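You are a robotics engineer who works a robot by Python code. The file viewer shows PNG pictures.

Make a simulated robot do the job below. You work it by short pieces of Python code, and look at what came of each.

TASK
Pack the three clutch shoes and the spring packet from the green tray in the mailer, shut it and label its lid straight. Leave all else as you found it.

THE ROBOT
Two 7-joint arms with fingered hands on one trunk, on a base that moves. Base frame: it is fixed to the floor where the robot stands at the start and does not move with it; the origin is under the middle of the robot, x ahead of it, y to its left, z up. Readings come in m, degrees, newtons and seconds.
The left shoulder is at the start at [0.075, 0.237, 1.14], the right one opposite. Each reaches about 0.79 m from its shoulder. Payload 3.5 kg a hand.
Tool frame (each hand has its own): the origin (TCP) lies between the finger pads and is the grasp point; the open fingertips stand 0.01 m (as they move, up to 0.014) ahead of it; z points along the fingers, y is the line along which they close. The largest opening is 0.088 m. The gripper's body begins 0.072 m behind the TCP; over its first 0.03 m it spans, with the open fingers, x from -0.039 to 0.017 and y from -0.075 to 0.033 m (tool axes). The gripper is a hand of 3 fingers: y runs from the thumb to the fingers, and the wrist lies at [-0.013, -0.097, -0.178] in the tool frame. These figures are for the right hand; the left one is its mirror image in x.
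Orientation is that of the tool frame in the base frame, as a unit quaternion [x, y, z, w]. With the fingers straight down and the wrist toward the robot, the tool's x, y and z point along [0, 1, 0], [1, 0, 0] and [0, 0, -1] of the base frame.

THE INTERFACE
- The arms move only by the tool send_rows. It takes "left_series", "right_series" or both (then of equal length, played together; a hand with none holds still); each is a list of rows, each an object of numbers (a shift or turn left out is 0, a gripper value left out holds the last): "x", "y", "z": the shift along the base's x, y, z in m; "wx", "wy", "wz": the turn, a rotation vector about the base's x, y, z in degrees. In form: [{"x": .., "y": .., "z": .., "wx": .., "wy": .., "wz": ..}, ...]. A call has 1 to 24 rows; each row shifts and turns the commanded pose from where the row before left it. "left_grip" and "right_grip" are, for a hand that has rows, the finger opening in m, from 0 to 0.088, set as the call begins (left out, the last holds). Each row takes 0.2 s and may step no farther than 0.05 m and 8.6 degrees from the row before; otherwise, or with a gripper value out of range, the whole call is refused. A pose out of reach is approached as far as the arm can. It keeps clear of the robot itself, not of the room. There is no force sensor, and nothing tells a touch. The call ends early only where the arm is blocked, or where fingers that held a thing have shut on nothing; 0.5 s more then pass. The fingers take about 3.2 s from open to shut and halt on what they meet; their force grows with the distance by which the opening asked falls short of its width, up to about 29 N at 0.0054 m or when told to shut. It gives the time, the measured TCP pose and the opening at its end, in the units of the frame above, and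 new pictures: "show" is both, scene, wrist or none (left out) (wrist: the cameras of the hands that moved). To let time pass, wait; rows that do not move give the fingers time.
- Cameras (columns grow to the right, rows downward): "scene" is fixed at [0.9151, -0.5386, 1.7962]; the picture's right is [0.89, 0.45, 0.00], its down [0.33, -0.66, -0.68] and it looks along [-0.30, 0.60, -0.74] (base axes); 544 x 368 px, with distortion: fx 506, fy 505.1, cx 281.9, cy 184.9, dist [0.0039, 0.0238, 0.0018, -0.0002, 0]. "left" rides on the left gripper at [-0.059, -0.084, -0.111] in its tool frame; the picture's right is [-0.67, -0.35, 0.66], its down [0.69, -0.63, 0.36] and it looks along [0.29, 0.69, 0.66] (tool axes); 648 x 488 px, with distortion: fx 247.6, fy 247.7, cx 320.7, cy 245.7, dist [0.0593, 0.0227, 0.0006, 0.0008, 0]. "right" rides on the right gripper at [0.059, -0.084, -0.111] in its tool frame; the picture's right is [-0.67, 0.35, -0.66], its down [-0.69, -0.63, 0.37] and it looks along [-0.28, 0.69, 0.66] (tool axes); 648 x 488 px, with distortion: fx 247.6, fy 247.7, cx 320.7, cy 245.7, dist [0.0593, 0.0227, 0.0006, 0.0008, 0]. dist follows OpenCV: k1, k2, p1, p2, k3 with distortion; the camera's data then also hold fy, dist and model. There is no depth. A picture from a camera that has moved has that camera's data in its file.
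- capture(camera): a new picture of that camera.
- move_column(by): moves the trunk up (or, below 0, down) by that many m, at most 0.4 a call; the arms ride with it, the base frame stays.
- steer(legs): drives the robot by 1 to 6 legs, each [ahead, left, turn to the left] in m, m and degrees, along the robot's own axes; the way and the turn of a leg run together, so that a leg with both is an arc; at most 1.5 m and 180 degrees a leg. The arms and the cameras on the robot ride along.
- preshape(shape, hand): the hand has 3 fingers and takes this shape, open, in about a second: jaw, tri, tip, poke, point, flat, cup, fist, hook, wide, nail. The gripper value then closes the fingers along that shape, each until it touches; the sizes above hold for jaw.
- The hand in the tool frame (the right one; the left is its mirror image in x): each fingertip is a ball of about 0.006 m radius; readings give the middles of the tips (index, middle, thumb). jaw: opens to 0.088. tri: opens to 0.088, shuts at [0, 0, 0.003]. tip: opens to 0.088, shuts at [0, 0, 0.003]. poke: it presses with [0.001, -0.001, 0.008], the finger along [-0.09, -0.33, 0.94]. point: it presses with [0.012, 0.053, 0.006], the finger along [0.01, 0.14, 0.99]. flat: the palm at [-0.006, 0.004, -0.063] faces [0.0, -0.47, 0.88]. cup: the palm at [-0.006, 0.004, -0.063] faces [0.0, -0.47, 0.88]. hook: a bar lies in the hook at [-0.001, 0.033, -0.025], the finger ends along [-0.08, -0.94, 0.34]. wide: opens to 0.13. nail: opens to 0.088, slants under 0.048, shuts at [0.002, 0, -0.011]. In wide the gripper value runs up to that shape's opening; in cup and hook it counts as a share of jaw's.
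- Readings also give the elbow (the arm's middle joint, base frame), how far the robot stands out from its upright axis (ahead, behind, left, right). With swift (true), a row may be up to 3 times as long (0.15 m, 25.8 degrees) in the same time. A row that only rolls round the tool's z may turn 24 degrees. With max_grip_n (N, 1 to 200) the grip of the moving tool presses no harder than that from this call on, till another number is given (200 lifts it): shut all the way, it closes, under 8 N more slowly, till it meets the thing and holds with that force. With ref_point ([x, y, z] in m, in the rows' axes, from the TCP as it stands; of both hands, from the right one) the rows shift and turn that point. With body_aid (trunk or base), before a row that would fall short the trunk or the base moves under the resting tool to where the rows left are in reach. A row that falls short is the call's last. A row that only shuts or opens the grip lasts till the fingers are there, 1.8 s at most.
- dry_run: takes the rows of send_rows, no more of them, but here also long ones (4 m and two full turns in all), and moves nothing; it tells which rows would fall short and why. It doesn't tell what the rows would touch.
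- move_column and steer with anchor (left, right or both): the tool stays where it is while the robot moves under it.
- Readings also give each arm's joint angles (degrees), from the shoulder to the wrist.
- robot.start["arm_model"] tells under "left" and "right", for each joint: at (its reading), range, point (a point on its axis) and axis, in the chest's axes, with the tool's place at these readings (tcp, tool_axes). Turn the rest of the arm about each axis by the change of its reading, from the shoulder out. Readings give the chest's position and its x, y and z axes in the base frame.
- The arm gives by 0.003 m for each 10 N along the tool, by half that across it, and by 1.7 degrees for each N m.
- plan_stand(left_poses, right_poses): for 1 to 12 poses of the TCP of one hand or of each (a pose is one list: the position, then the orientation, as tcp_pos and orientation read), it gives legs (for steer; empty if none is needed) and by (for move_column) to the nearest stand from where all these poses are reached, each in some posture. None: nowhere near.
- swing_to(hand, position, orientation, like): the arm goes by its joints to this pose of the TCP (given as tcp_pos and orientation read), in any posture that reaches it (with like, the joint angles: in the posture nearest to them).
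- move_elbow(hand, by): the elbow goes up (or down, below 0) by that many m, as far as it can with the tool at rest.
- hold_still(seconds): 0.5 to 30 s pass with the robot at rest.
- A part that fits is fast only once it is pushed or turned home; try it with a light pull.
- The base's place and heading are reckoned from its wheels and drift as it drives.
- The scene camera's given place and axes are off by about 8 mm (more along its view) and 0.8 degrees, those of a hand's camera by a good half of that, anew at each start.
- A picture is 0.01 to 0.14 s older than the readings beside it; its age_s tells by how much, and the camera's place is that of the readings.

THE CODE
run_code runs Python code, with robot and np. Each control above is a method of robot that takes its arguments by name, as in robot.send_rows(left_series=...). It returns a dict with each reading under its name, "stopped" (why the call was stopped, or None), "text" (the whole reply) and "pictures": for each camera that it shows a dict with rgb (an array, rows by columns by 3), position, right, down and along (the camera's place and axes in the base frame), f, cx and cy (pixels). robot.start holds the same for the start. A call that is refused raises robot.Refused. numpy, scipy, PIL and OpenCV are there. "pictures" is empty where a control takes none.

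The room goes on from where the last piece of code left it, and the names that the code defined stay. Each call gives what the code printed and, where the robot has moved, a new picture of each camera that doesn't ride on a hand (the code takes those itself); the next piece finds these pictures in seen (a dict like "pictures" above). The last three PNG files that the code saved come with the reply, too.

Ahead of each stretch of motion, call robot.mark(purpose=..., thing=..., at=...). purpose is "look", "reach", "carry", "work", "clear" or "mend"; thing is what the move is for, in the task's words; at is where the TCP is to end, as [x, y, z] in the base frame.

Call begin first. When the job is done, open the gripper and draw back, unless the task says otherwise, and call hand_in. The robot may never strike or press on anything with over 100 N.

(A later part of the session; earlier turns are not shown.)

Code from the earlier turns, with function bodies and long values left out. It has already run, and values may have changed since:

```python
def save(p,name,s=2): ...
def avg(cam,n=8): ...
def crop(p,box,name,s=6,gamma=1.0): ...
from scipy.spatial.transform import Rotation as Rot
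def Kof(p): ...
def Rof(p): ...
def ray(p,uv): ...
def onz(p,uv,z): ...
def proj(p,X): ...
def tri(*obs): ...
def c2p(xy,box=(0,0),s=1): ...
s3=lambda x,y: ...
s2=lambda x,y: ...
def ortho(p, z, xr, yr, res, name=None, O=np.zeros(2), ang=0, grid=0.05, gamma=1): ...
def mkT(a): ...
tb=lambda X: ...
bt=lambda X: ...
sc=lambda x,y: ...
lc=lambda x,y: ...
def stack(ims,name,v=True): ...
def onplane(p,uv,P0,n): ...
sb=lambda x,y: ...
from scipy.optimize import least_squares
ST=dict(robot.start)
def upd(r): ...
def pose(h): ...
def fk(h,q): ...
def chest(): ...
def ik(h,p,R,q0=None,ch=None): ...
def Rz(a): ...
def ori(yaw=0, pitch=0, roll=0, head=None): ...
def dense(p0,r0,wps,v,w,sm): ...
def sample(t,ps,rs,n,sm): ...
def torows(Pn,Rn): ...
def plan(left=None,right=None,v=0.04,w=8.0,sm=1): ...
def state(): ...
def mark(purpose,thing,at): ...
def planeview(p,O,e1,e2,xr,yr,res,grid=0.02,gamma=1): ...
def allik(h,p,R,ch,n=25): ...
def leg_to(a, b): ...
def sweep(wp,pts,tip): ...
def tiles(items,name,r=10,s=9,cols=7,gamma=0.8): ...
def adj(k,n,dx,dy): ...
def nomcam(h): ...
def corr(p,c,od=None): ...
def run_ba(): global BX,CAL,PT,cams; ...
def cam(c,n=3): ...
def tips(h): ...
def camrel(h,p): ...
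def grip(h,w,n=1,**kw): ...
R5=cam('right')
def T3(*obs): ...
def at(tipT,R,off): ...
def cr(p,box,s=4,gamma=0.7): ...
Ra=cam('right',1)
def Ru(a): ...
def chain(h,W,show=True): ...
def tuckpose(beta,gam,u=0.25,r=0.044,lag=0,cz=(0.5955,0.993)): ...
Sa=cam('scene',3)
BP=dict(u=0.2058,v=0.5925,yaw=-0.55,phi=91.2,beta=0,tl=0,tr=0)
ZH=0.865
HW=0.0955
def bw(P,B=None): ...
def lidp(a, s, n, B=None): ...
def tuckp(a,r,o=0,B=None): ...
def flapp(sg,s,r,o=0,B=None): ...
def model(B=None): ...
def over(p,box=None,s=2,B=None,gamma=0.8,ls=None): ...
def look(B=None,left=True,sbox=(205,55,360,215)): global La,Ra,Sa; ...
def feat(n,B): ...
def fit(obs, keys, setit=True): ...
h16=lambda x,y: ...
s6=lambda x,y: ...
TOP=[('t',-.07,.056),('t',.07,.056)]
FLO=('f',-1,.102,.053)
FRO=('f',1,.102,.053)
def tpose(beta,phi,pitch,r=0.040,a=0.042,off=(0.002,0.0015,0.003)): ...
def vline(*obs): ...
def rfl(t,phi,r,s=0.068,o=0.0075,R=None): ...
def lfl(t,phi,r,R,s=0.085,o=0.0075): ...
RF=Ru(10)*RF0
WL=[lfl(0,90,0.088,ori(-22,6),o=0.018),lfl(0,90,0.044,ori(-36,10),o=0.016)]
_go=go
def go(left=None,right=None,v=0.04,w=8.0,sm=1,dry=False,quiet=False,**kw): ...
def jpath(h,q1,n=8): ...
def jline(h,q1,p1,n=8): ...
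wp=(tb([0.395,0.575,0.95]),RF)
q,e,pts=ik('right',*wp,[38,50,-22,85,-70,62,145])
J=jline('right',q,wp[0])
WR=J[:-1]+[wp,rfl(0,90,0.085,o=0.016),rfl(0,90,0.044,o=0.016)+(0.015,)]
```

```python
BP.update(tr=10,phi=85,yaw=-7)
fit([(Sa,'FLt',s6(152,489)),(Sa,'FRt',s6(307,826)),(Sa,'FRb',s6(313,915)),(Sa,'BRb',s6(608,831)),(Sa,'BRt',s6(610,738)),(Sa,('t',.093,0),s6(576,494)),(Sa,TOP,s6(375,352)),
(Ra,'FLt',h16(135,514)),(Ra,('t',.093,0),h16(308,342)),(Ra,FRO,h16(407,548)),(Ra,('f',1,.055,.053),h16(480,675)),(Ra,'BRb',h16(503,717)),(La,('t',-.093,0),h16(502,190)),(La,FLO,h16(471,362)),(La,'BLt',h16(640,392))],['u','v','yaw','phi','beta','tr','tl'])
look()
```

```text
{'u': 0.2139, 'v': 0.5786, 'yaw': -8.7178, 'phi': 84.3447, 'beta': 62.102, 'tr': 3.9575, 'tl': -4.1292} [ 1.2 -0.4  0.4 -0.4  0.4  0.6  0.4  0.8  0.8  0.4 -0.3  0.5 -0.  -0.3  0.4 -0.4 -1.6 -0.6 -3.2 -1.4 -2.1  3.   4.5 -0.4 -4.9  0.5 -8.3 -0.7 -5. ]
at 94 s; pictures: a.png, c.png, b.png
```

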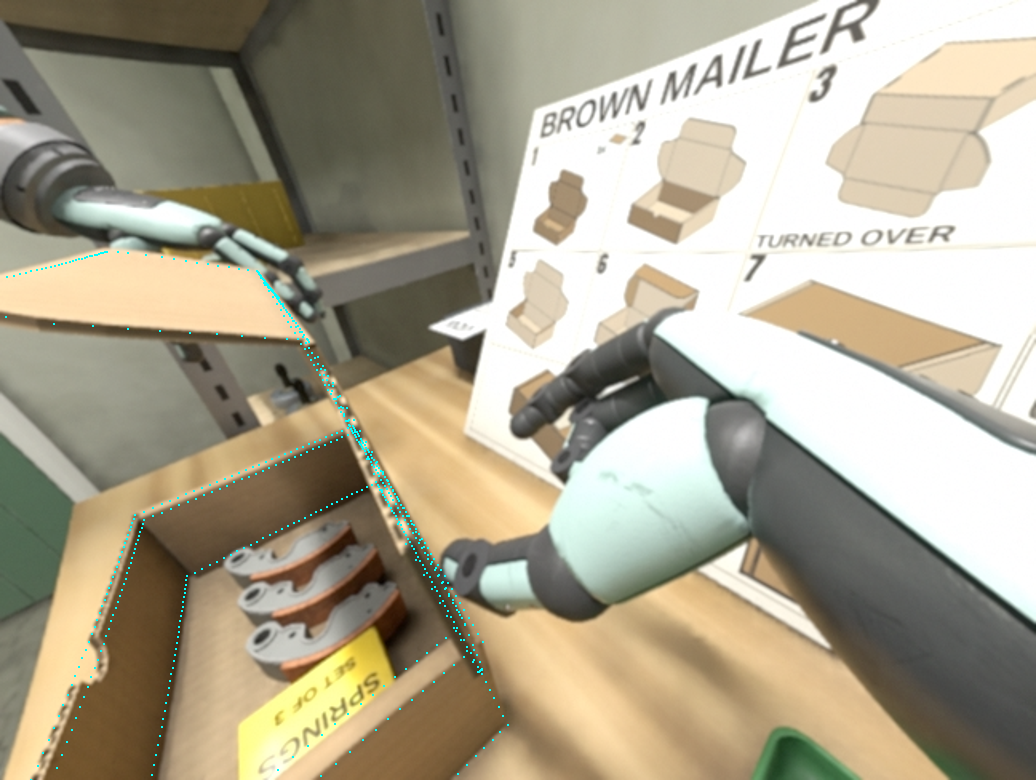

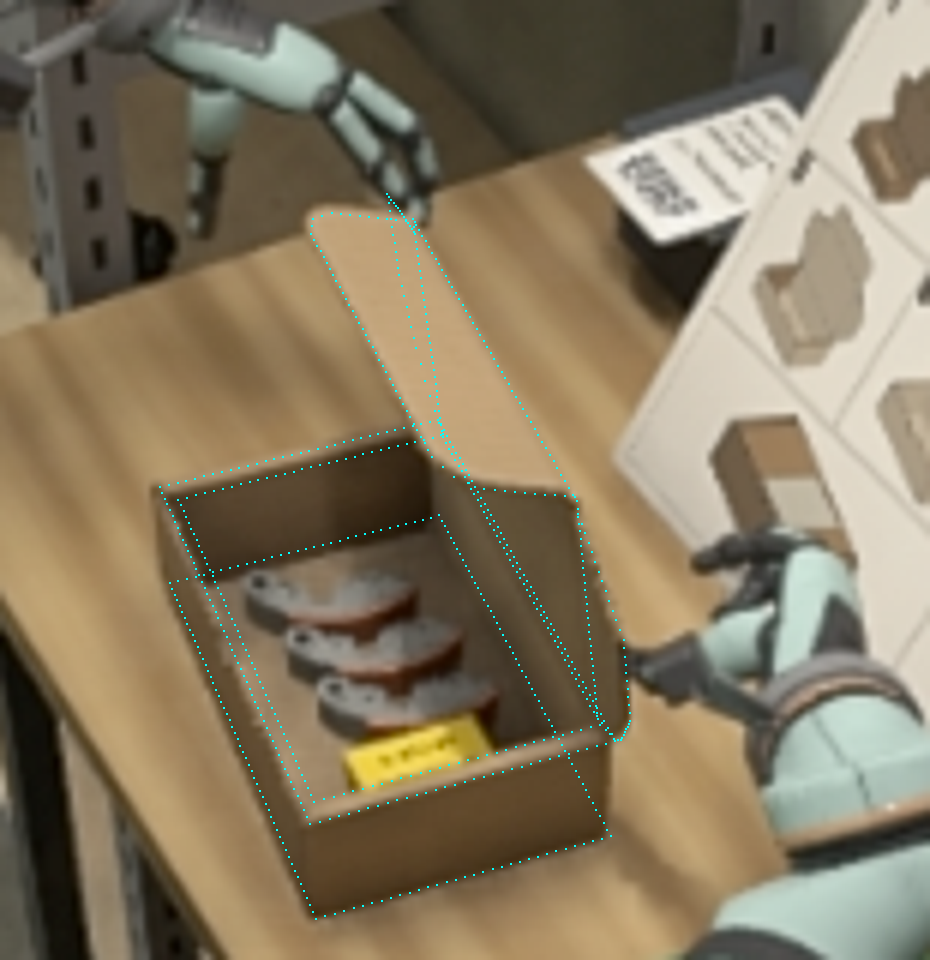

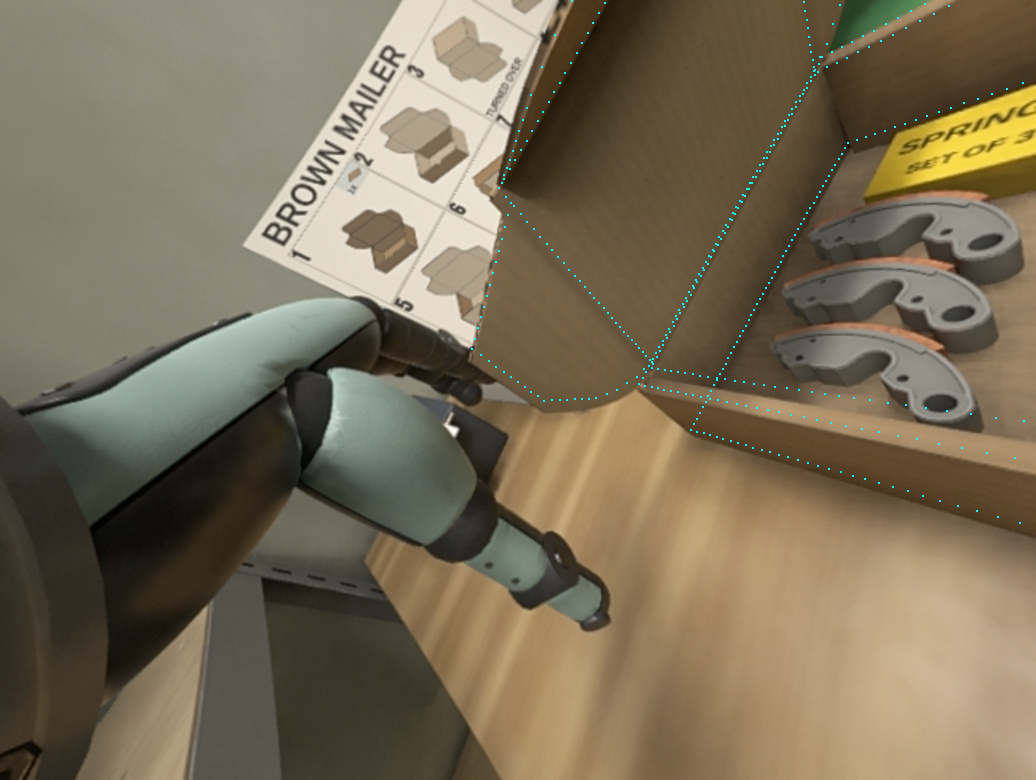

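```python
pL0=tb([-0.0462,0.487,0.9585]);RL0=ori(-10.6)
def intool(p,uv,x):
    o,d=ray(p,uv);o=RL0.inv().apply(o-pL0);d=RL0.inv().apply(d);return o+d*(x-o[0])/d[0]
for n,uv in [('tip',(900,252)),('dip',(932,222)),('pip',(992,168)),('mcp',(1135,42))]: print(n,intool(R5,s2(*uv),-0.0055 if n=='tip' else -0.013))
BP.update(u=0.212,tr=0,tl=0,phi=89,beta=62)
print(flapp(1,.09,.053),flapp(-1,.09,.053))
IXo={'left':np.array([-0.0055,0.0489,0.0014]),'right':np.array([0.0,0.0498,0.0021])}
def rail(sg,t,gap=0.0,fw=0.0,B=None,psi=20,pitch=52,s=0.078,ahead=0.016):
    # index side against the flap's free edge; tip 'ahead' beyond the contact
    B=dict(B or BP,tr=t,tl=t);h='right' if sg>0 else 'left';yaw=B['yaw']+sg*psi;R=ori(yaw,pitch)
    e=flapp(sg,s,0.053,0.0015,B);d=mkT(yaw)@[0,1,0];n=mkT(yaw)@[sg,0,0]
    return at(e+d*ahead+n*(0.0065+gap)+mkT(B['yaw'])@[0,-fw,0],R,IXo[h]),R
for sg,h in ((1,'right'),(-1,'left')):
    for w in (rail(sg,0,0.02),rail(sg,70,0,B=dict(BP,yaw=-3,v=0.588))):
        print(h,bt(w[0]))
        for q,pts in allik(h,*w,chest(),14): print('   ',q.round(),bt(pts[3]).round(2),bt(pts[5]).round(2))
```

```text
tip [-0.0055  0.0515  0.0045]
dip [-0.013   0.0462 -0.0088]
pip [-0.013   0.039  -0.0291]
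mcp [-0.013   0.0272 -0.064 ]
[0.3585 0.5545 0.955 ] [0.065  0.5996 0.955 ]
right [0.388  0.5454 0.9051]
    [ 32.  68. -59. 129. -28. -66. 122.] [0.68 0.22 1.02] [0.44 0.35 0.94]
    [ 41.  71. -69. 130. 114.  72. -90.] [0.68 0.24 1.04] [0.44 0.35 0.94]
    [  -1.    2.    1.  127. -163.   36.  150.] [0.43 0.09 0.83] [0.44 0.35 0.94]
    [  2.  28. -13. 128.  -5. -32.  45.] [0.56 0.1  0.86] [0.44 0.35 0.94]
right [0.3352 0.5177 0.9042]
    [  -5.   -0.   -6.  131. -163.   36.  146.] [0.42 0.06 0.83] [0.41 0.33 0.94]
    [ 34.  64. -64. 133. 114.  68. -99.] [0.67 0.24 1.  ] [0.41 0.33 0.94]
    [  6.  39. -29. 132. -22. -39.  71.] [0.6  0.13 0.89] [0.41 0.33 0.94]
    [ 102.   47. -144.  132.    8. -125. -171.] [0.54 0.41 1.18] [0.41 0.33 0.94]
left [0.0299 0.6033 0.9053]
    [ 22.  49. -31. 114. -19. -20.  78.] [-0.27  0.22  0.94] [-0.08  0.43  0.94]
    [ 48.  67. -69. 115. 115.  43. -69.] [-0.3   0.28  1.05] [-0.08  0.43  0.94]
    [ 14.  27. -11. 113.  45. -25.  -3.] [-0.18  0.18  0.86] [-0.08  0.43  0.94]
    [  16.   35.  -17.  113. -163.   20. -171.] [-0.22  0.19  0.89] [-0.08  0.43  0.94]
left [0.0775 0.5341 0.9045]
    [ 105.   41. -144.  128.    8. -120. -171.] [-0.13  0.42  1.19] [-0.01  0.36  0.94]
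    [ 42.  60. -69. 129. -27. -65. 119.] [-0.28  0.28  1.  ] [-0.01  0.36  0.94]
    [  4.  18. -19. 127.   8. -31.  23.] [-0.14  0.12  0.84] [-0.01  0.36  0.94]
    [ 46.  61. -74. 129. 116.  69. -95.] [-0.28  0.29  1.02] [-0.01  0.36  0.94]
    [  -1.    0.   -9.  127. -163.   37.  146.] [-0.05  0.09  0.83] [-0.01  0.36  0.94]
at 94 s; pictures: none, as the robot has not moved
```

```python
PSI={1:32,-1:28}
def rail(sg,t,gap=0.0,fw=0.0,B=None,pitch=32,s=0.078,ahead=0.016,dy=0):
    B=dict(B or BP,tr=t,tl=t);h='right' if sg>0 else 'left';yaw=B['yaw']+sg*20;R=ori(B['yaw']+sg*(PSI[sg]+dy),pitch)
    e=flapp(sg,s,0.053,0.0015,B);d=mkT(yaw)@[0,1,0];n=mkT(yaw)@[sg,0,0]
    return at(e+d*ahead+n*(0.0065+gap)+mkT(B['yaw'])@[0,-fw,0],R,IXo[h]),R
w=rail(1,0,0.012)
for q,pts in allik('right',*w,chest(),14): print('   ',q.round(),bt(pts[3]).round(2),bt(pts[5]).round(2))
q,e,pts=ik('right',*w,[35,62,-36,120,20,-45,80]);print(q,e,bt(w[0]))
J=jline('right',q,w[0],10)
for (p_,r_) in J: print('  idx',bt(p_+r_.apply(IXo['right'])).round(3),'th',bt(p_+r_.apply([0,-0.05,0])).round(3),bt(r_.apply([0,1,0])).round(2),bt(r_.apply([0,0,1])).round(2))
go(right=J,dry=True);go(right=[w],dry=True);chain('left',[rail(-1,0,0.012)])
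```

```text
[  46.   83.  -61.  133.  162.   44. -102.] [0.7  0.23 1.11] [0.47 0.38 1.02]
    [ 32.  77. -43. 133.  14. -44.  86.] [0.7  0.21 1.07] [0.47 0.38 1.02]
[ 26.7398  73.4391 -36.1549 132.5694  18.8084 -44.4614  77.8531] 0.0005937911804020043 [0.391  0.5357 0.9184]
[0.331 0.583 0.933] [ 41.  57. -35.  93. -62.  43. 154.] wr [0.519 0.533 0.99 ] elb [0.65 0.28 1.  ]
[0.338 0.577 0.931] [ 37.  60. -36.  98. -53.  33. 145.] wr [0.523 0.511 0.981] elb [0.66 0.26 1.01]
[0.344 0.572 0.929] [ 34.  63. -37. 102. -44.  23. 137.] wr [0.523 0.488 0.974] elb [0.67 0.24 1.01]
[0.351 0.567 0.928] [ 31.  66. -38. 107. -35.  14. 129.] wr [0.521 0.466 0.971] elb [0.68 0.23 1.02]
[0.358 0.562 0.926] [ 29.  68. -38. 112. -26.   4. 120.] wr [0.517 0.444 0.972] elb [0.69 0.22 1.02]
[0.364 0.557 0.925] [ 27.  70. -38. 117. -17.  -6. 112.] wr [0.51  0.425 0.976] elb [0.69 0.21 1.03]
[0.371 0.551 0.923] [ 26.  72. -38. 122.  -8. -15. 103.] wr [0.502 0.408 0.984] elb [0.7  0.2  1.04]
[0.378 0.546 0.922] [ 26.  73. -38. 126.   1. -25.  95.] wr [0.492 0.395 0.994] elb [0.7  0.2  1.04]
[0.384 0.541 0.92 ] [ 26.  74. -37. 130.  10. -35.  86.] wr [0.482 0.385 1.005] elb [0.7  0.2  1.04]
[0.391 0.536 0.918] [ 27.  73. -36. 133.  19. -44.  78.] wr [0.472 0.379 1.018] elb [0.7  0.2  1.04]
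  idx [0.311 0.626 0.946] th [0.35  0.539 0.918] [-0.37  0.88  0.3 ] [-0.83 -0.17 -0.54]
  idx [0.32 0.62 0.95] th [0.354 0.535 0.911] [-0.32  0.86  0.4 ] [-0.83 -0.05 -0.55]
  idx [0.329 0.614 0.953] th [0.358 0.531 0.905] [-0.27  0.83  0.49] [-0.82  0.06 -0.57]
  idx [0.338 0.607 0.954] th [0.362 0.527 0.9  ] [-0.23  0.8   0.55] [-0.79  0.17 -0.59]
  idx [0.346 0.601 0.954] th [0.368 0.523 0.897] [-0.2   0.78  0.59] [-0.74  0.28 -0.62]
  idx [0.353 0.595 0.954] th [0.374 0.518 0.894] [-0.19  0.77  0.61] [-0.66  0.36 -0.66]
  idx [0.36  0.59  0.953] th [0.381 0.513 0.892] [-0.2   0.76  0.62] [-0.57  0.43 -0.7 ]
  idx [0.365 0.585 0.95 ] th [0.389 0.508 0.891] [-0.23  0.76  0.61] [-0.46  0.47 -0.75]
  idx [0.37  0.58  0.947] th [0.398 0.503 0.891] [-0.27  0.77  0.58] [-0.34  0.49 -0.8 ]
  idx [0.374 0.576 0.943] th [0.408 0.497 0.892] [-0.34  0.78  0.53] [-0.21  0.49 -0.85]
11 rows; every row is in reach
right fingertips at the last pose, as now bent (base frame): [[0.634, 0.235, 0.93], [0.631, 0.186, 0.95], [0.625, 0.187, 0.901]]
9 rows; every row is in reach
right fingertips at the last pose, as now bent (base frame): [[0.634, 0.235, 0.93], [0.63, 0.186, 0.949], [0.624, 0.187, 0.901]]
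[0.027 0.594 0.918] [ 23.  16.   4. 116.  66. -76.   0.] err 0.0 elb [-0.13  0.22  0.86] wr [-0.089  0.46   1.018]
at 94 s; pictures: scene
```

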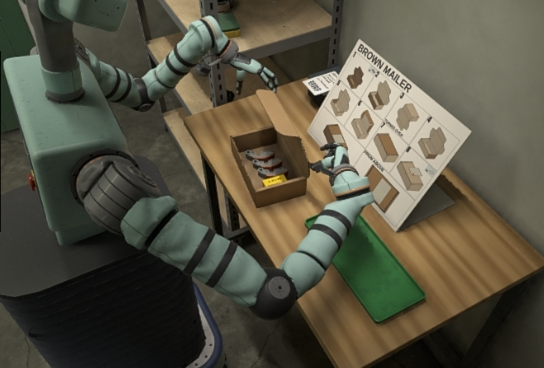

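```python
def jline(h,q1,p1,n=8,q0=None,p0=None,show=False):
    c,C=chest();q0=np.array(ST[h+'_joint angles'] if q0 is None else q0);p0=pose(h)[0] if p0 is None else p0;out=[]
    for t in np.linspace(0,1,n+1)[1:]:
        q=q0+(np.array(q1)-q0)*t;pt=p0+(p1-p0)*t
        s=least_squares(lambda x:np.r_[(C@fk(h,np.r_[x,q[4:]])[0]+c-pt)*1000,(x-q[:4])*0.02],q[:4])
        p,R,pts=fk(h,np.r_[s.x,q[4:]]);out.append((pt,Rot.from_matrix(C@R)))
        if show: print(bt(pt).round(3),np.r_[s.x,q[4:]].round(),'wr',bt(C@pts[5]+c).round(3),'elb',bt(C@pts[3]+c).round(2))
    return out
p=bt(pose('right')[0]);A=[(tb(p+[0.012,0.008,0]),None,0.015),(tb(p+[0.065,-0.003,0]),Ru(6)*RF)]
qa=chain('right',A)
J=jline('right',q,w[0]+tb([0.004,0,0]),9,qa,A[-1][0])
for (p_,r_) in J: print('  idx',bt(p_+r_.apply(IXo['right'])).round(3),'th',bt(p_+r_.apply([0,-0.05,0])).round(3))
wr=rail(1,0,0.007);wl=rail(-1,0,0.007)
mark('mend','side flaps of the mailer',wr[0])
go(right=A+J+[wr+(0.01,)],left=[(tb([0.012,0.579,0.938]),ori(-36,15)),rail(-1,0,0.013),wl+(0.006,)],w=7,v=0.03,right_grip=0.088)
print(tips('right'),tips('left'));look()
```

```text
[0.336 0.596 0.934] [ 45.  54. -34.  85. -70.  56. 159.] err 0.0 elb [0.63 0.3  1.  ] wr [0.525 0.563 1.002]
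[0.389 0.585 0.934] [ 39.  58. -28.  85. -66.  60. 146.] err 0.0 elb [0.65 0.27 1.  ] wr [0.578 0.547 0.998]
  idx [0.369 0.621 0.95 ] th [0.409 0.537 0.913]
  idx [0.372 0.614 0.953] th [0.407 0.533 0.907]
  idx [0.375 0.608 0.955] th [0.406 0.529 0.901]
  idx [0.377 0.601 0.956] th [0.405 0.525 0.897]
  idx [0.379 0.595 0.955] th [0.405 0.52  0.894]
  idx [0.38  0.59  0.953] th [0.405 0.515 0.892]
  idx [0.38  0.585 0.951] th [0.406 0.509 0.891]
  idx [0.379 0.58  0.947] th [0.409 0.503 0.891]
  idx [0.378 0.576 0.943] th [0.412 0.497 0.892]
left tcp(t) [0.0315 0.5921 0.9192] y [0.511 0.677 0.53 ] z [ 0.317  0.424 -0.848] open 0.0877 q [22.8, 14.3, 4.4, 118.0, 65.8, -78.2, 1.0] elb [-0.123  0.225  0.856]
right tcp(t) [0.3856 0.5343 0.9198] y [-0.333  0.78   0.53 ] z [-0.207  0.488 -0.848] open 0.0858 q [63.6, 85.7, -81.4, 135.4, -1.9, -48.4, 115.2] elb [0.696 0.255 1.146]
[[0.3694 0.5735 0.944 ]
 [0.4004 0.516  0.952 ]
 [0.4017 0.4959 0.892 ]] [[0.0612 0.6238 0.9443]
 [0.0512 0.6326 0.9433]
 [0.0063 0.5587 0.8915]]
at 98 s; pictures: scene, a.png, c.png, b.png
```

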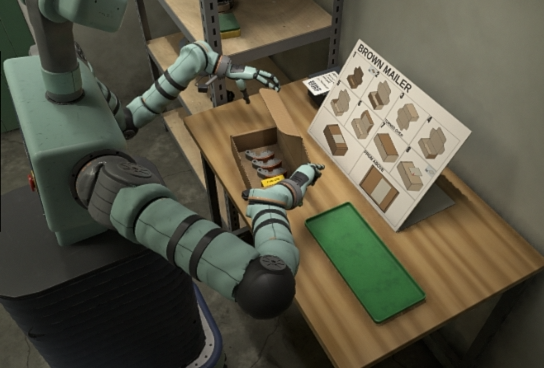

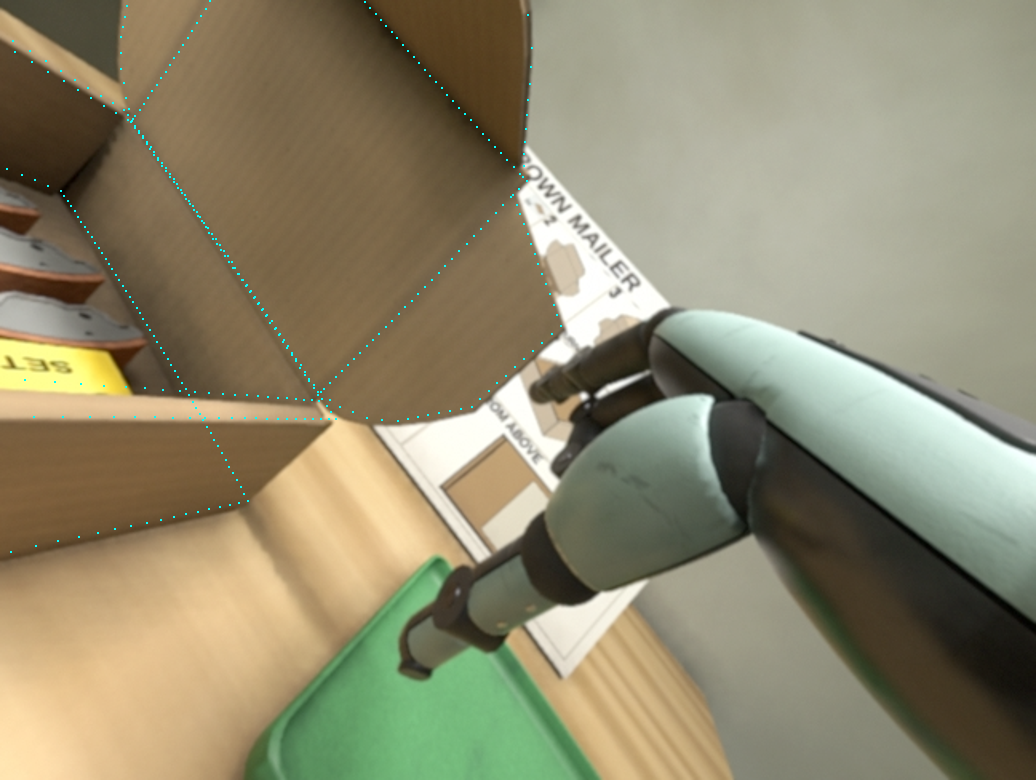

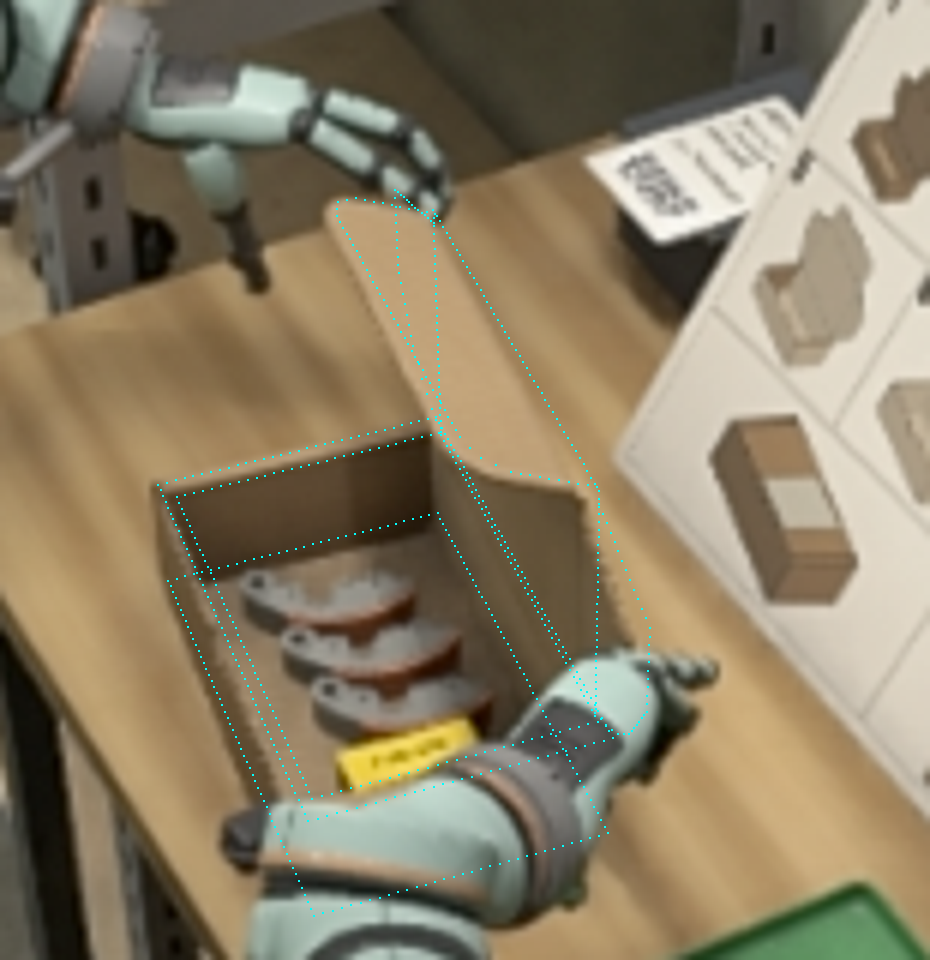

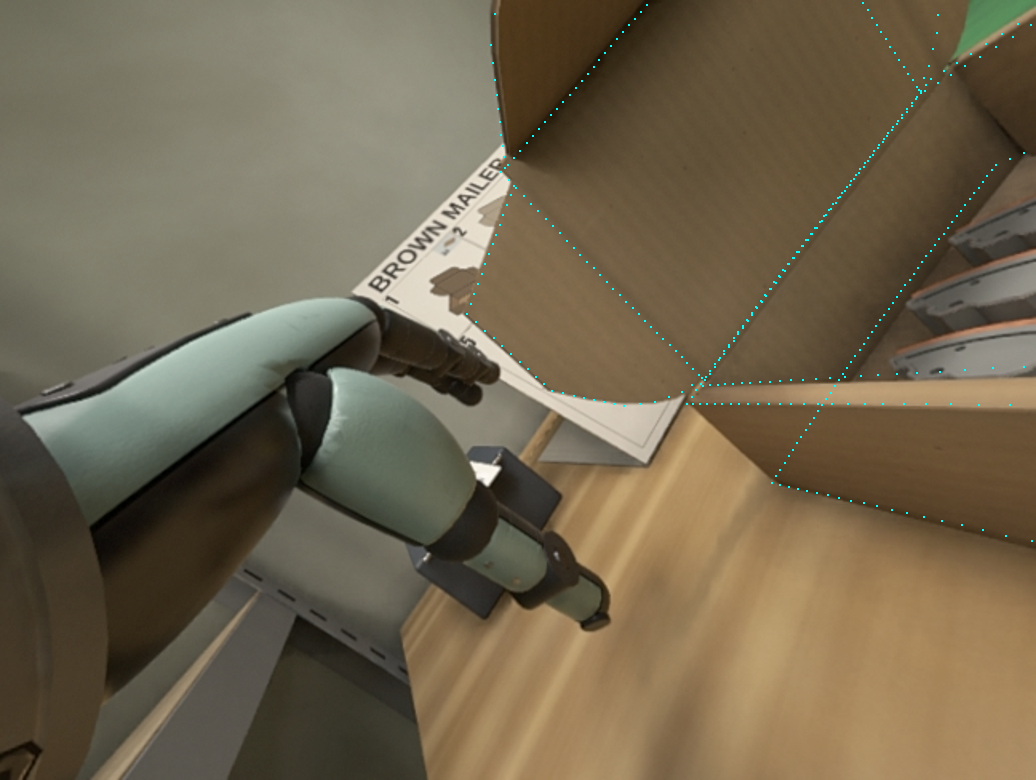

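```python
BP.update(yaw=-9.3,v=0.5775,phi=88.3)
def both(steps): return {('right' if sg>0 else 'left'):[rail(sg,*s[:3],**(s[3] if len(s)>3 else {})) for s in steps] for sg in (1,-1)}
Wb=both([(0,0,0),(0,-0.003,0.005),(14,-0.004,0.004),(28,-0.004,0.003),(42,-0.004,0.002)])
mark('work','side flaps of the mailer',Wb['right'][-1][0])
go(**Wb,v=0.006)
print(tips('right'),tips('left'),ST['right_fingertips'][0],ST['left_fingertips'][0]);BP.update(tl=42,tr=42);look()
```

```text
left tcp(t) [0.0468 0.5453 0.9166] y [0.512 0.677 0.529] z [ 0.322  0.42  -0.849] open 0.0868 q [15.9, 15.1, 0.2, 127.4, 62.6, -77.6, 5.9] elb [-0.125  0.188  0.846]
right tcp(t) [0.3574 0.4926 0.9153] y [-0.327  0.783  0.53 ] z [-0.209  0.487 -0.848] open 0.088 q [62.1, 82.2, -83.8, 143.3, 0.3, -62.0, 117.5] elb [0.69  0.261 1.132]
[[0.3387 0.5324 0.9403]
 [0.3723 0.4743 0.9474]
 [0.3732 0.454  0.8875]] [[0.079  0.5758 0.9404]
 [0.0666 0.5857 0.9406]
 [0.0215 0.5119 0.8889]] [0.0019, 0.0505, 0.0021] [-0.0073, 0.0497, 0.003]
at 100 s; pictures: scene, a.png, c.png, b.png
```

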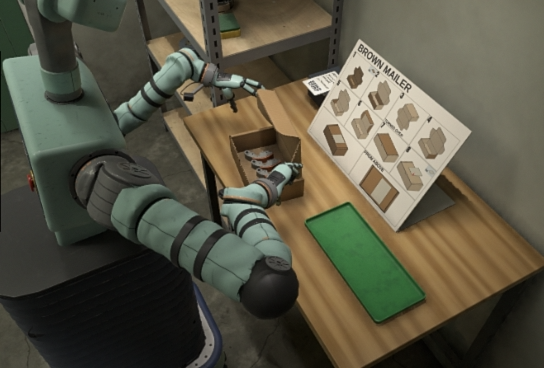

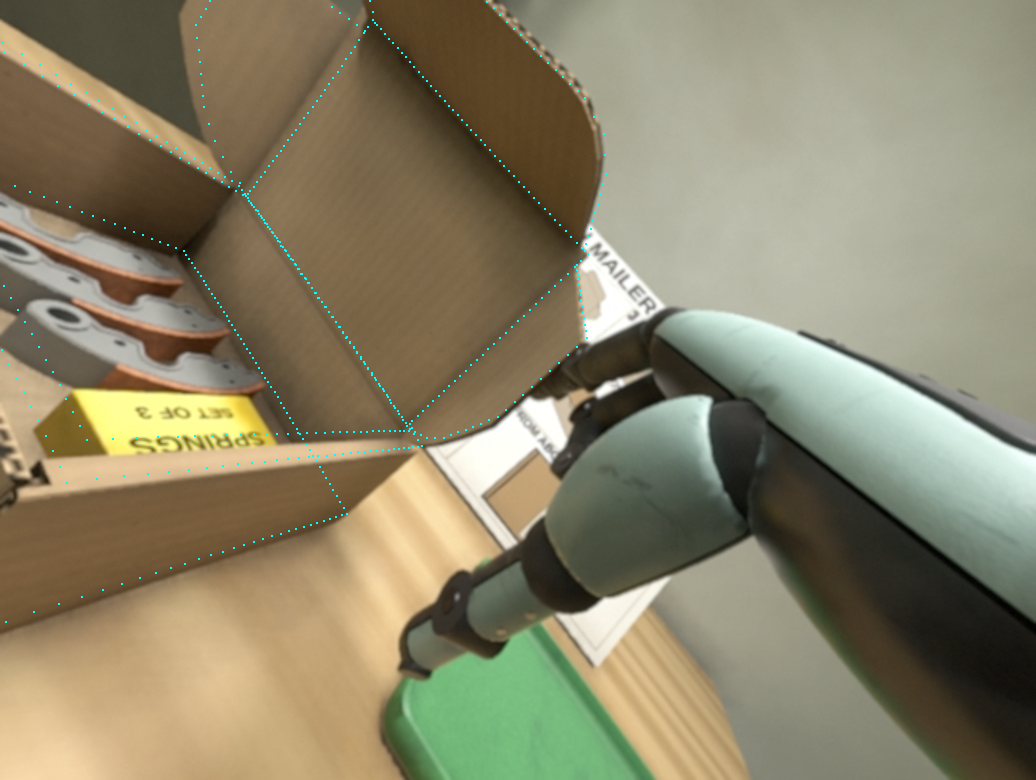

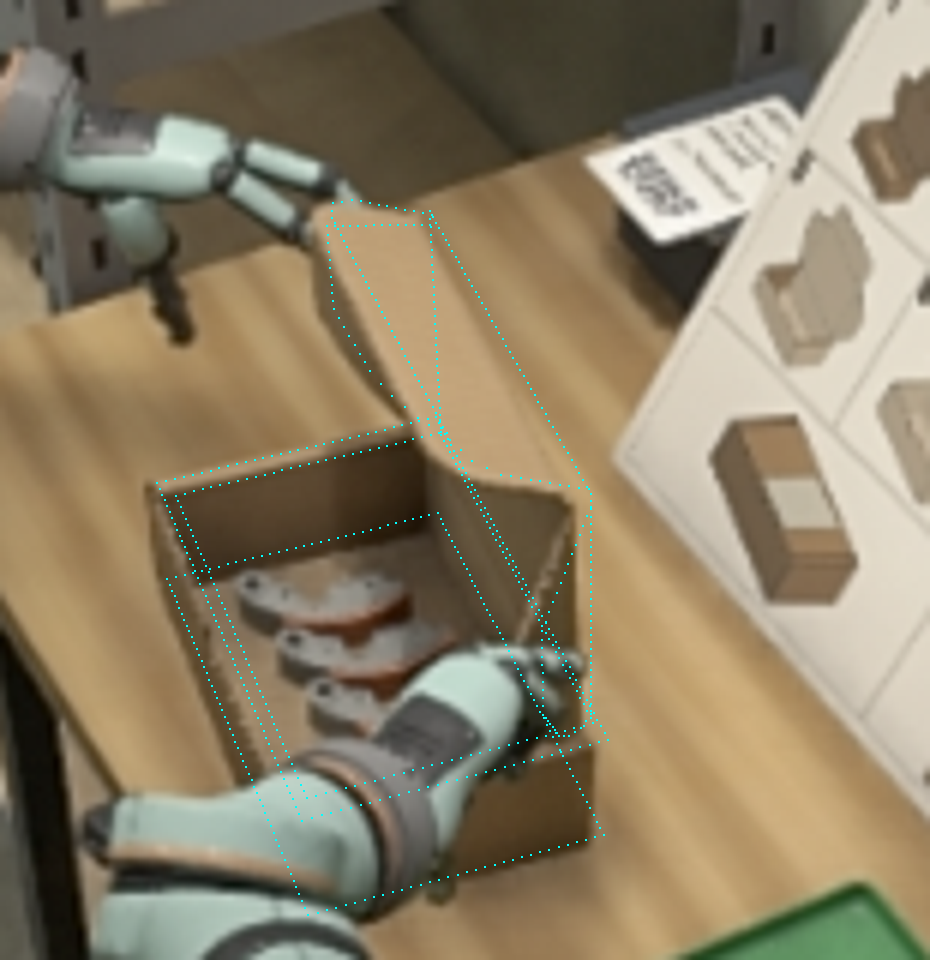

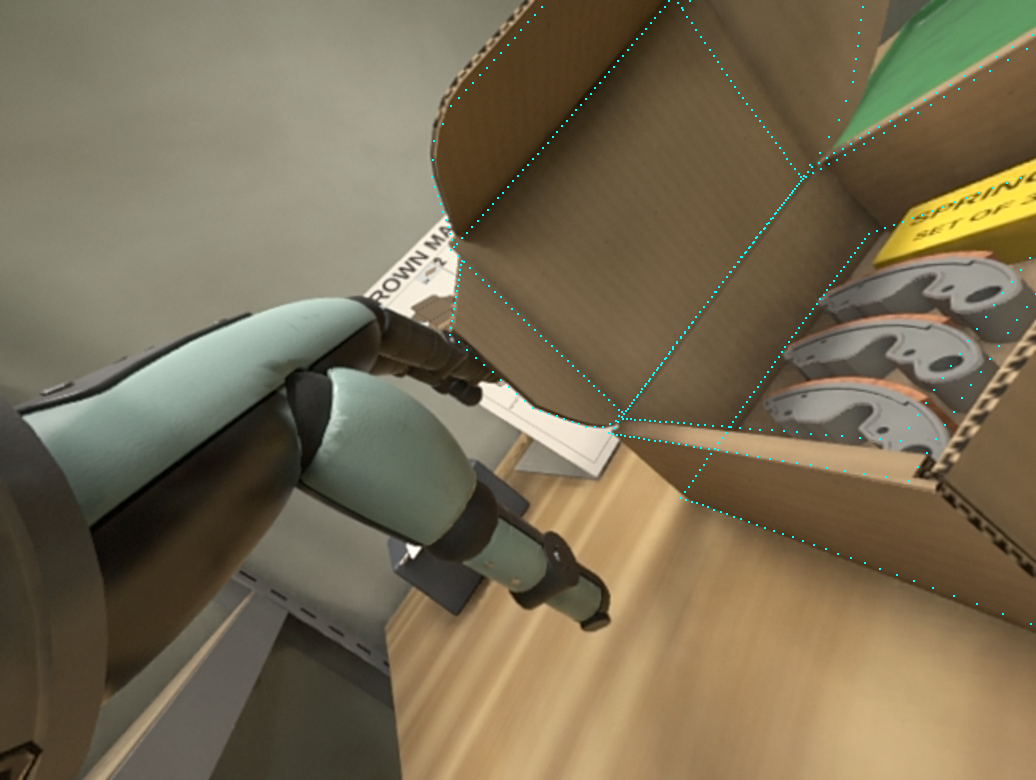

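```python
BP.update(yaw=-9.6,v=0.575,phi=88)
def Bi(t): return dict(BP,u=BP['u']+(0.208-BP['u'])*t,v=BP['v']+(0.603-BP['v'])*t,yaw=BP['yaw']*(1-t))
Wb=both([(56,-0.002,0,dict(B=Bi(0.25),dy=2)),(65,-0.002,0,dict(B=Bi(0.6),dy=6)),(74,-0.002,0,dict(B=Bi(1),dy=12))])
mark('work','side flaps of the mailer',Wb['right'][-1][0])
chain('left',Wb['left']);chain('right',Wb['right'])
go(**Wb,v=0.006,w=4)
print(tips('right'),tips('left'),ST['right_fingertips'][0],ST['left_fingertips'][0]);BP.update(Bi(1));BP.update(tl=74,tr=74);look()
```

```text
[0.053 0.538 0.917] [ 15.  14.  -1. 128.  61. -77.   6.] err 0.0 elb [-0.12  0.18  0.85] wr [-0.063  0.406  1.016]
[0.059 0.536 0.917] [ 15.  14.  -2. 128.  61. -78.   6.] err 0.0 elb [-0.12  0.18  0.84] wr [-0.059  0.405  1.016]
[0.066 0.538 0.916] [ 16.  14.  -2. 127.  63. -77.   5.] err 0.0 elb [-0.12  0.19  0.85] wr [-0.057  0.411  1.016]
[0.351 0.499 0.917] [ 64.  82. -84. 141.  -2. -55. 115.] err 0.0 elb [0.69 0.26 1.13] wr [0.442 0.347 1.016]
[0.349 0.515 0.917] [ 66.  83. -84. 135.  -9. -39. 112.] err 0.0 elb [0.69 0.26 1.14] wr [0.459 0.376 1.016]
[0.348 0.535 0.917] [ 65.  83. -81. 125. -20. -18. 110.] err 0.0 elb [0.69 0.27 1.14] wr [0.48  0.417 1.016]
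left tcp(t) [0.0663 0.5377 0.9177] y [0.54  0.654 0.529] z [ 0.338  0.407 -0.849] open 0.0878 q [16.1, 14.5, -2.5, 128.2, 62.1, -78.1, 6.3] elb [-0.126  0.188  0.842]
right tcp(t) [0.3483 0.5368 0.9167] y [-0.586  0.615  0.527] z [-0.364  0.381 -0.85 ] open 0.0803 q [65.3, 83.3, -80.7, 126.5, -17.7, -18.6, 108.6] elb [0.689 0.265 1.14 ]
[[0.3188 0.5686 0.9415]
 [0.3686 0.525  0.9489]
 [0.3769 0.5064 0.889 ]] [[0.0997 0.5676 0.943 ]
 [0.0878 0.5773 0.9417]
 [0.0396 0.5054 0.89  ]] [-0.0005, 0.0499, 0.0018] [-0.0067, 0.051, 0.002]
at 102 s; pictures: scene, a.png, c.png, b.png
```

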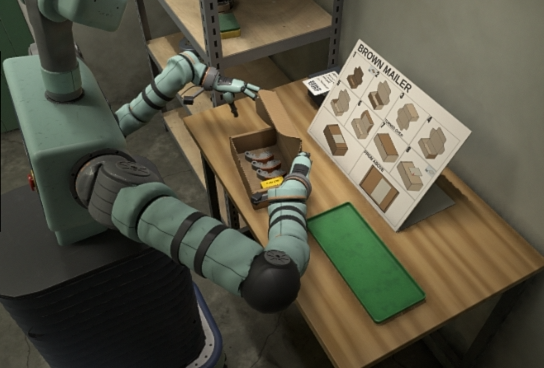

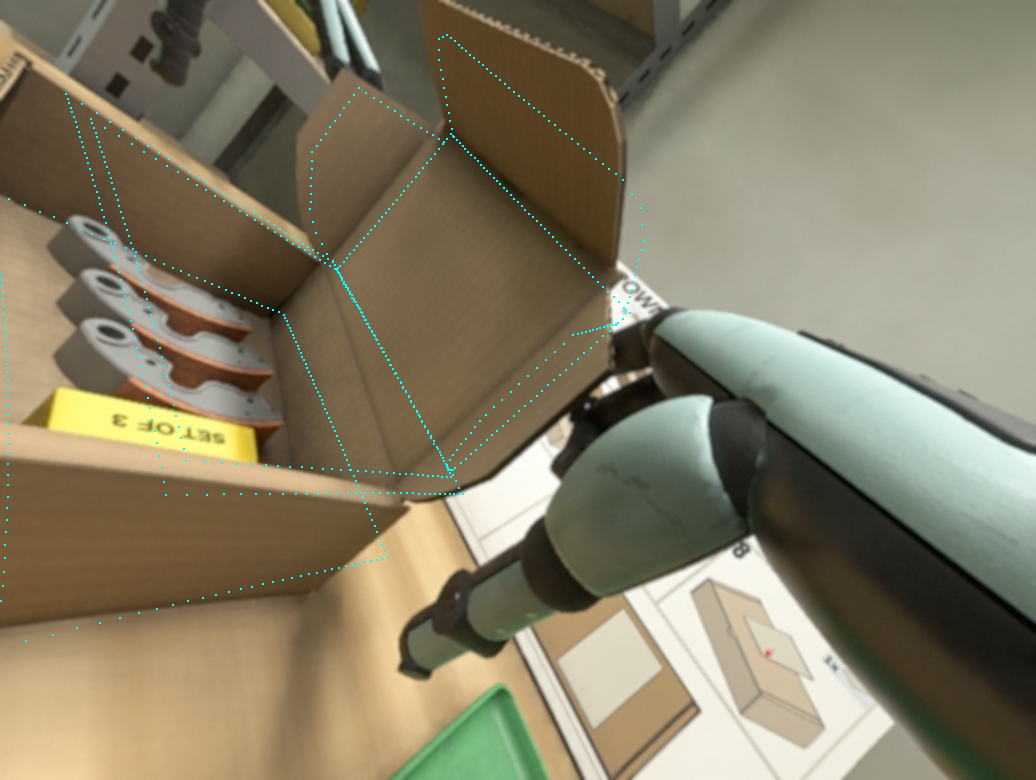

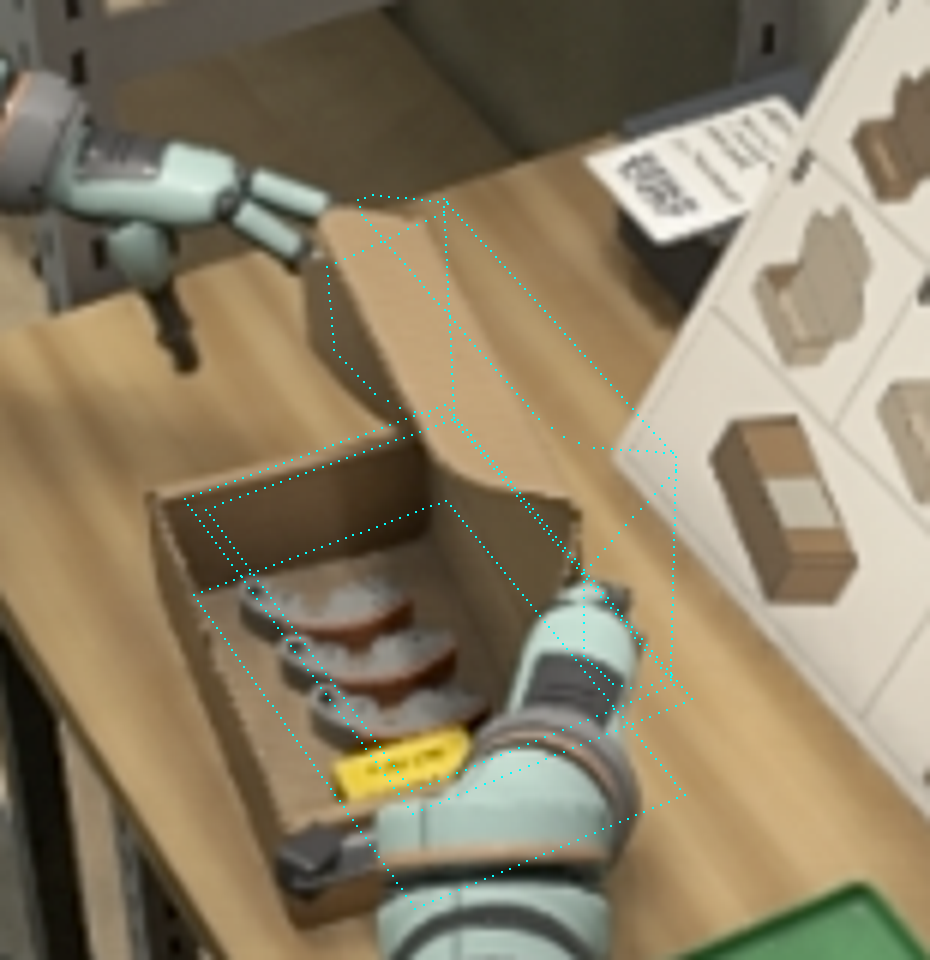

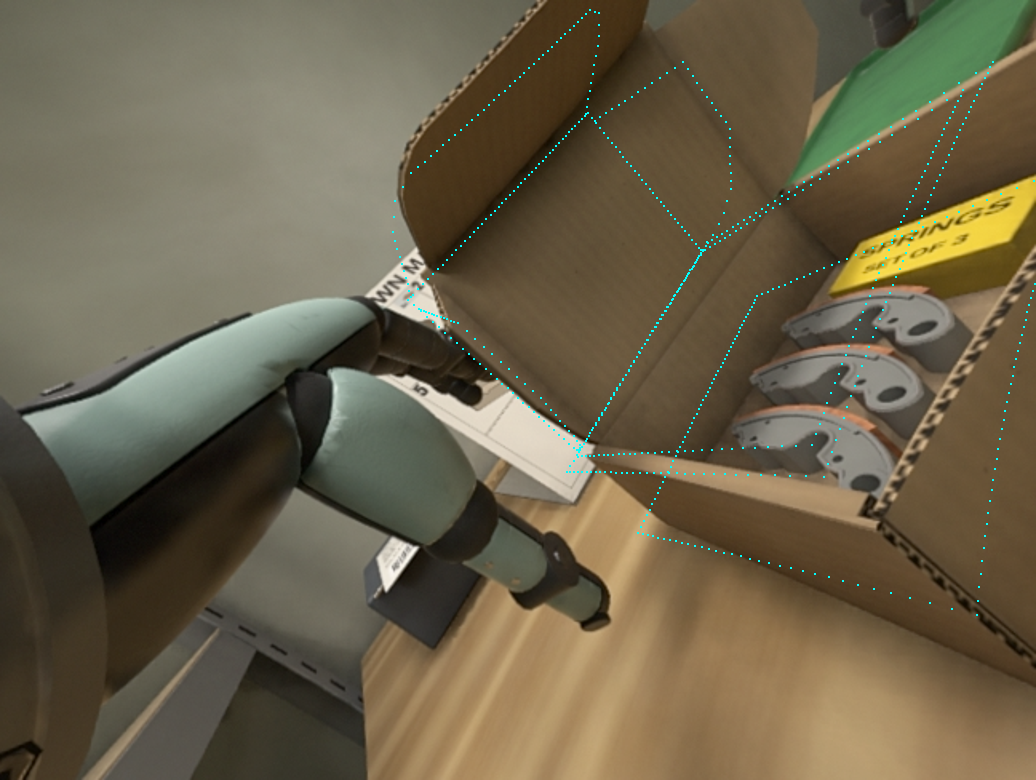

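```python
BP.update(yaw=-10,v=0.573,u=0.216,tl=60,tr=35)
FLB=('f',-1,.055,.053);FRB=('f',1,.055,.053);TCL=('t',-.093,0);TCR=('t',.093,0)
IBL=('b',-.0975,-.0025,.807);IBR=('b',.0975,-.0025,.807)
fit([(Sa,'FLt',s6(147,497)),(Sa,'FRb',s6(298,927)),(Sa,TCR,s6(573,500)),
(Ra,TCL,h16(447,128)),(Ra,TCR,h16(615,268)),(Ra,FLO,h16(345,67)),(Ra,FLB,h16(297,138)),(Ra,'BRb',h16(310,591)),(Ra,'BRt',h16(407,508)),(Ra,IBL,h16(272,317)),(Ra,FRO,h16(610,368)),(Ra,TOP,h16(530,40)),
(La,TCL,h16(435,268)),(La,TCR,h16(645,27)),(La,FRB,h16(817,40)),(La,'BLt',h16(592,456)),(La,'BLb',h16(663,523)),(La,'FLt',h16(872,521)),(La,TOP,h16(470,73))],['u','v','yaw','phi','beta','tr','tl'])
def inlid(P,B=None):
    B=B or BP;x=(np.asarray(P)-[B['u'],B['v'],ZH])@mkT(B['yaw']);f=np.radians(B['phi'])
    return np.array([x[0],-x[1]*np.cos(f)+x[2]*np.sin(f),-x[1]*np.sin(f)-x[2]*np.cos(f)])
def inflap(sg,P):
    a,s,n=inlid(P);t=np.radians(BP['tr' if sg>0 else 'tl']);a=sg*a-HW;return np.array([s,a*np.cos(t)+n*np.sin(t),a*np.sin(t)-n*np.cos(t)])
print('s,r,o',inflap(1,tips('right')[0]),inflap(-1,tips('left')[0]))
look()
```

```text
{'u': 0.2177, 'v': 0.5699, 'yaw': -10.0983, 'phi': 88.0787, 'beta': 59.6926, 'tr': 31.4757, 'tl': 62.2926} [ 0.3 -0.8 -0.9  0.2  0.2  0.8 -1.3 -4.2  0.3 -0.1 -0.8  1.6  0.  -1.4 -0.1  0.9 -1.2  1.  -3.1  1.2 -0.3  0.1  2.3 -3.4  0.5 -1.7  1.6 -2.2 -1.5
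 -1.7 -1.  -0.2 -2.9 -0.2 -0.3 -0.7]
s,r,o [ 0.0759 -0.0063  0.0184] [0.0787 0.0274 0.0085]
at 105 s; pictures: a.png, c.png, b.png
```

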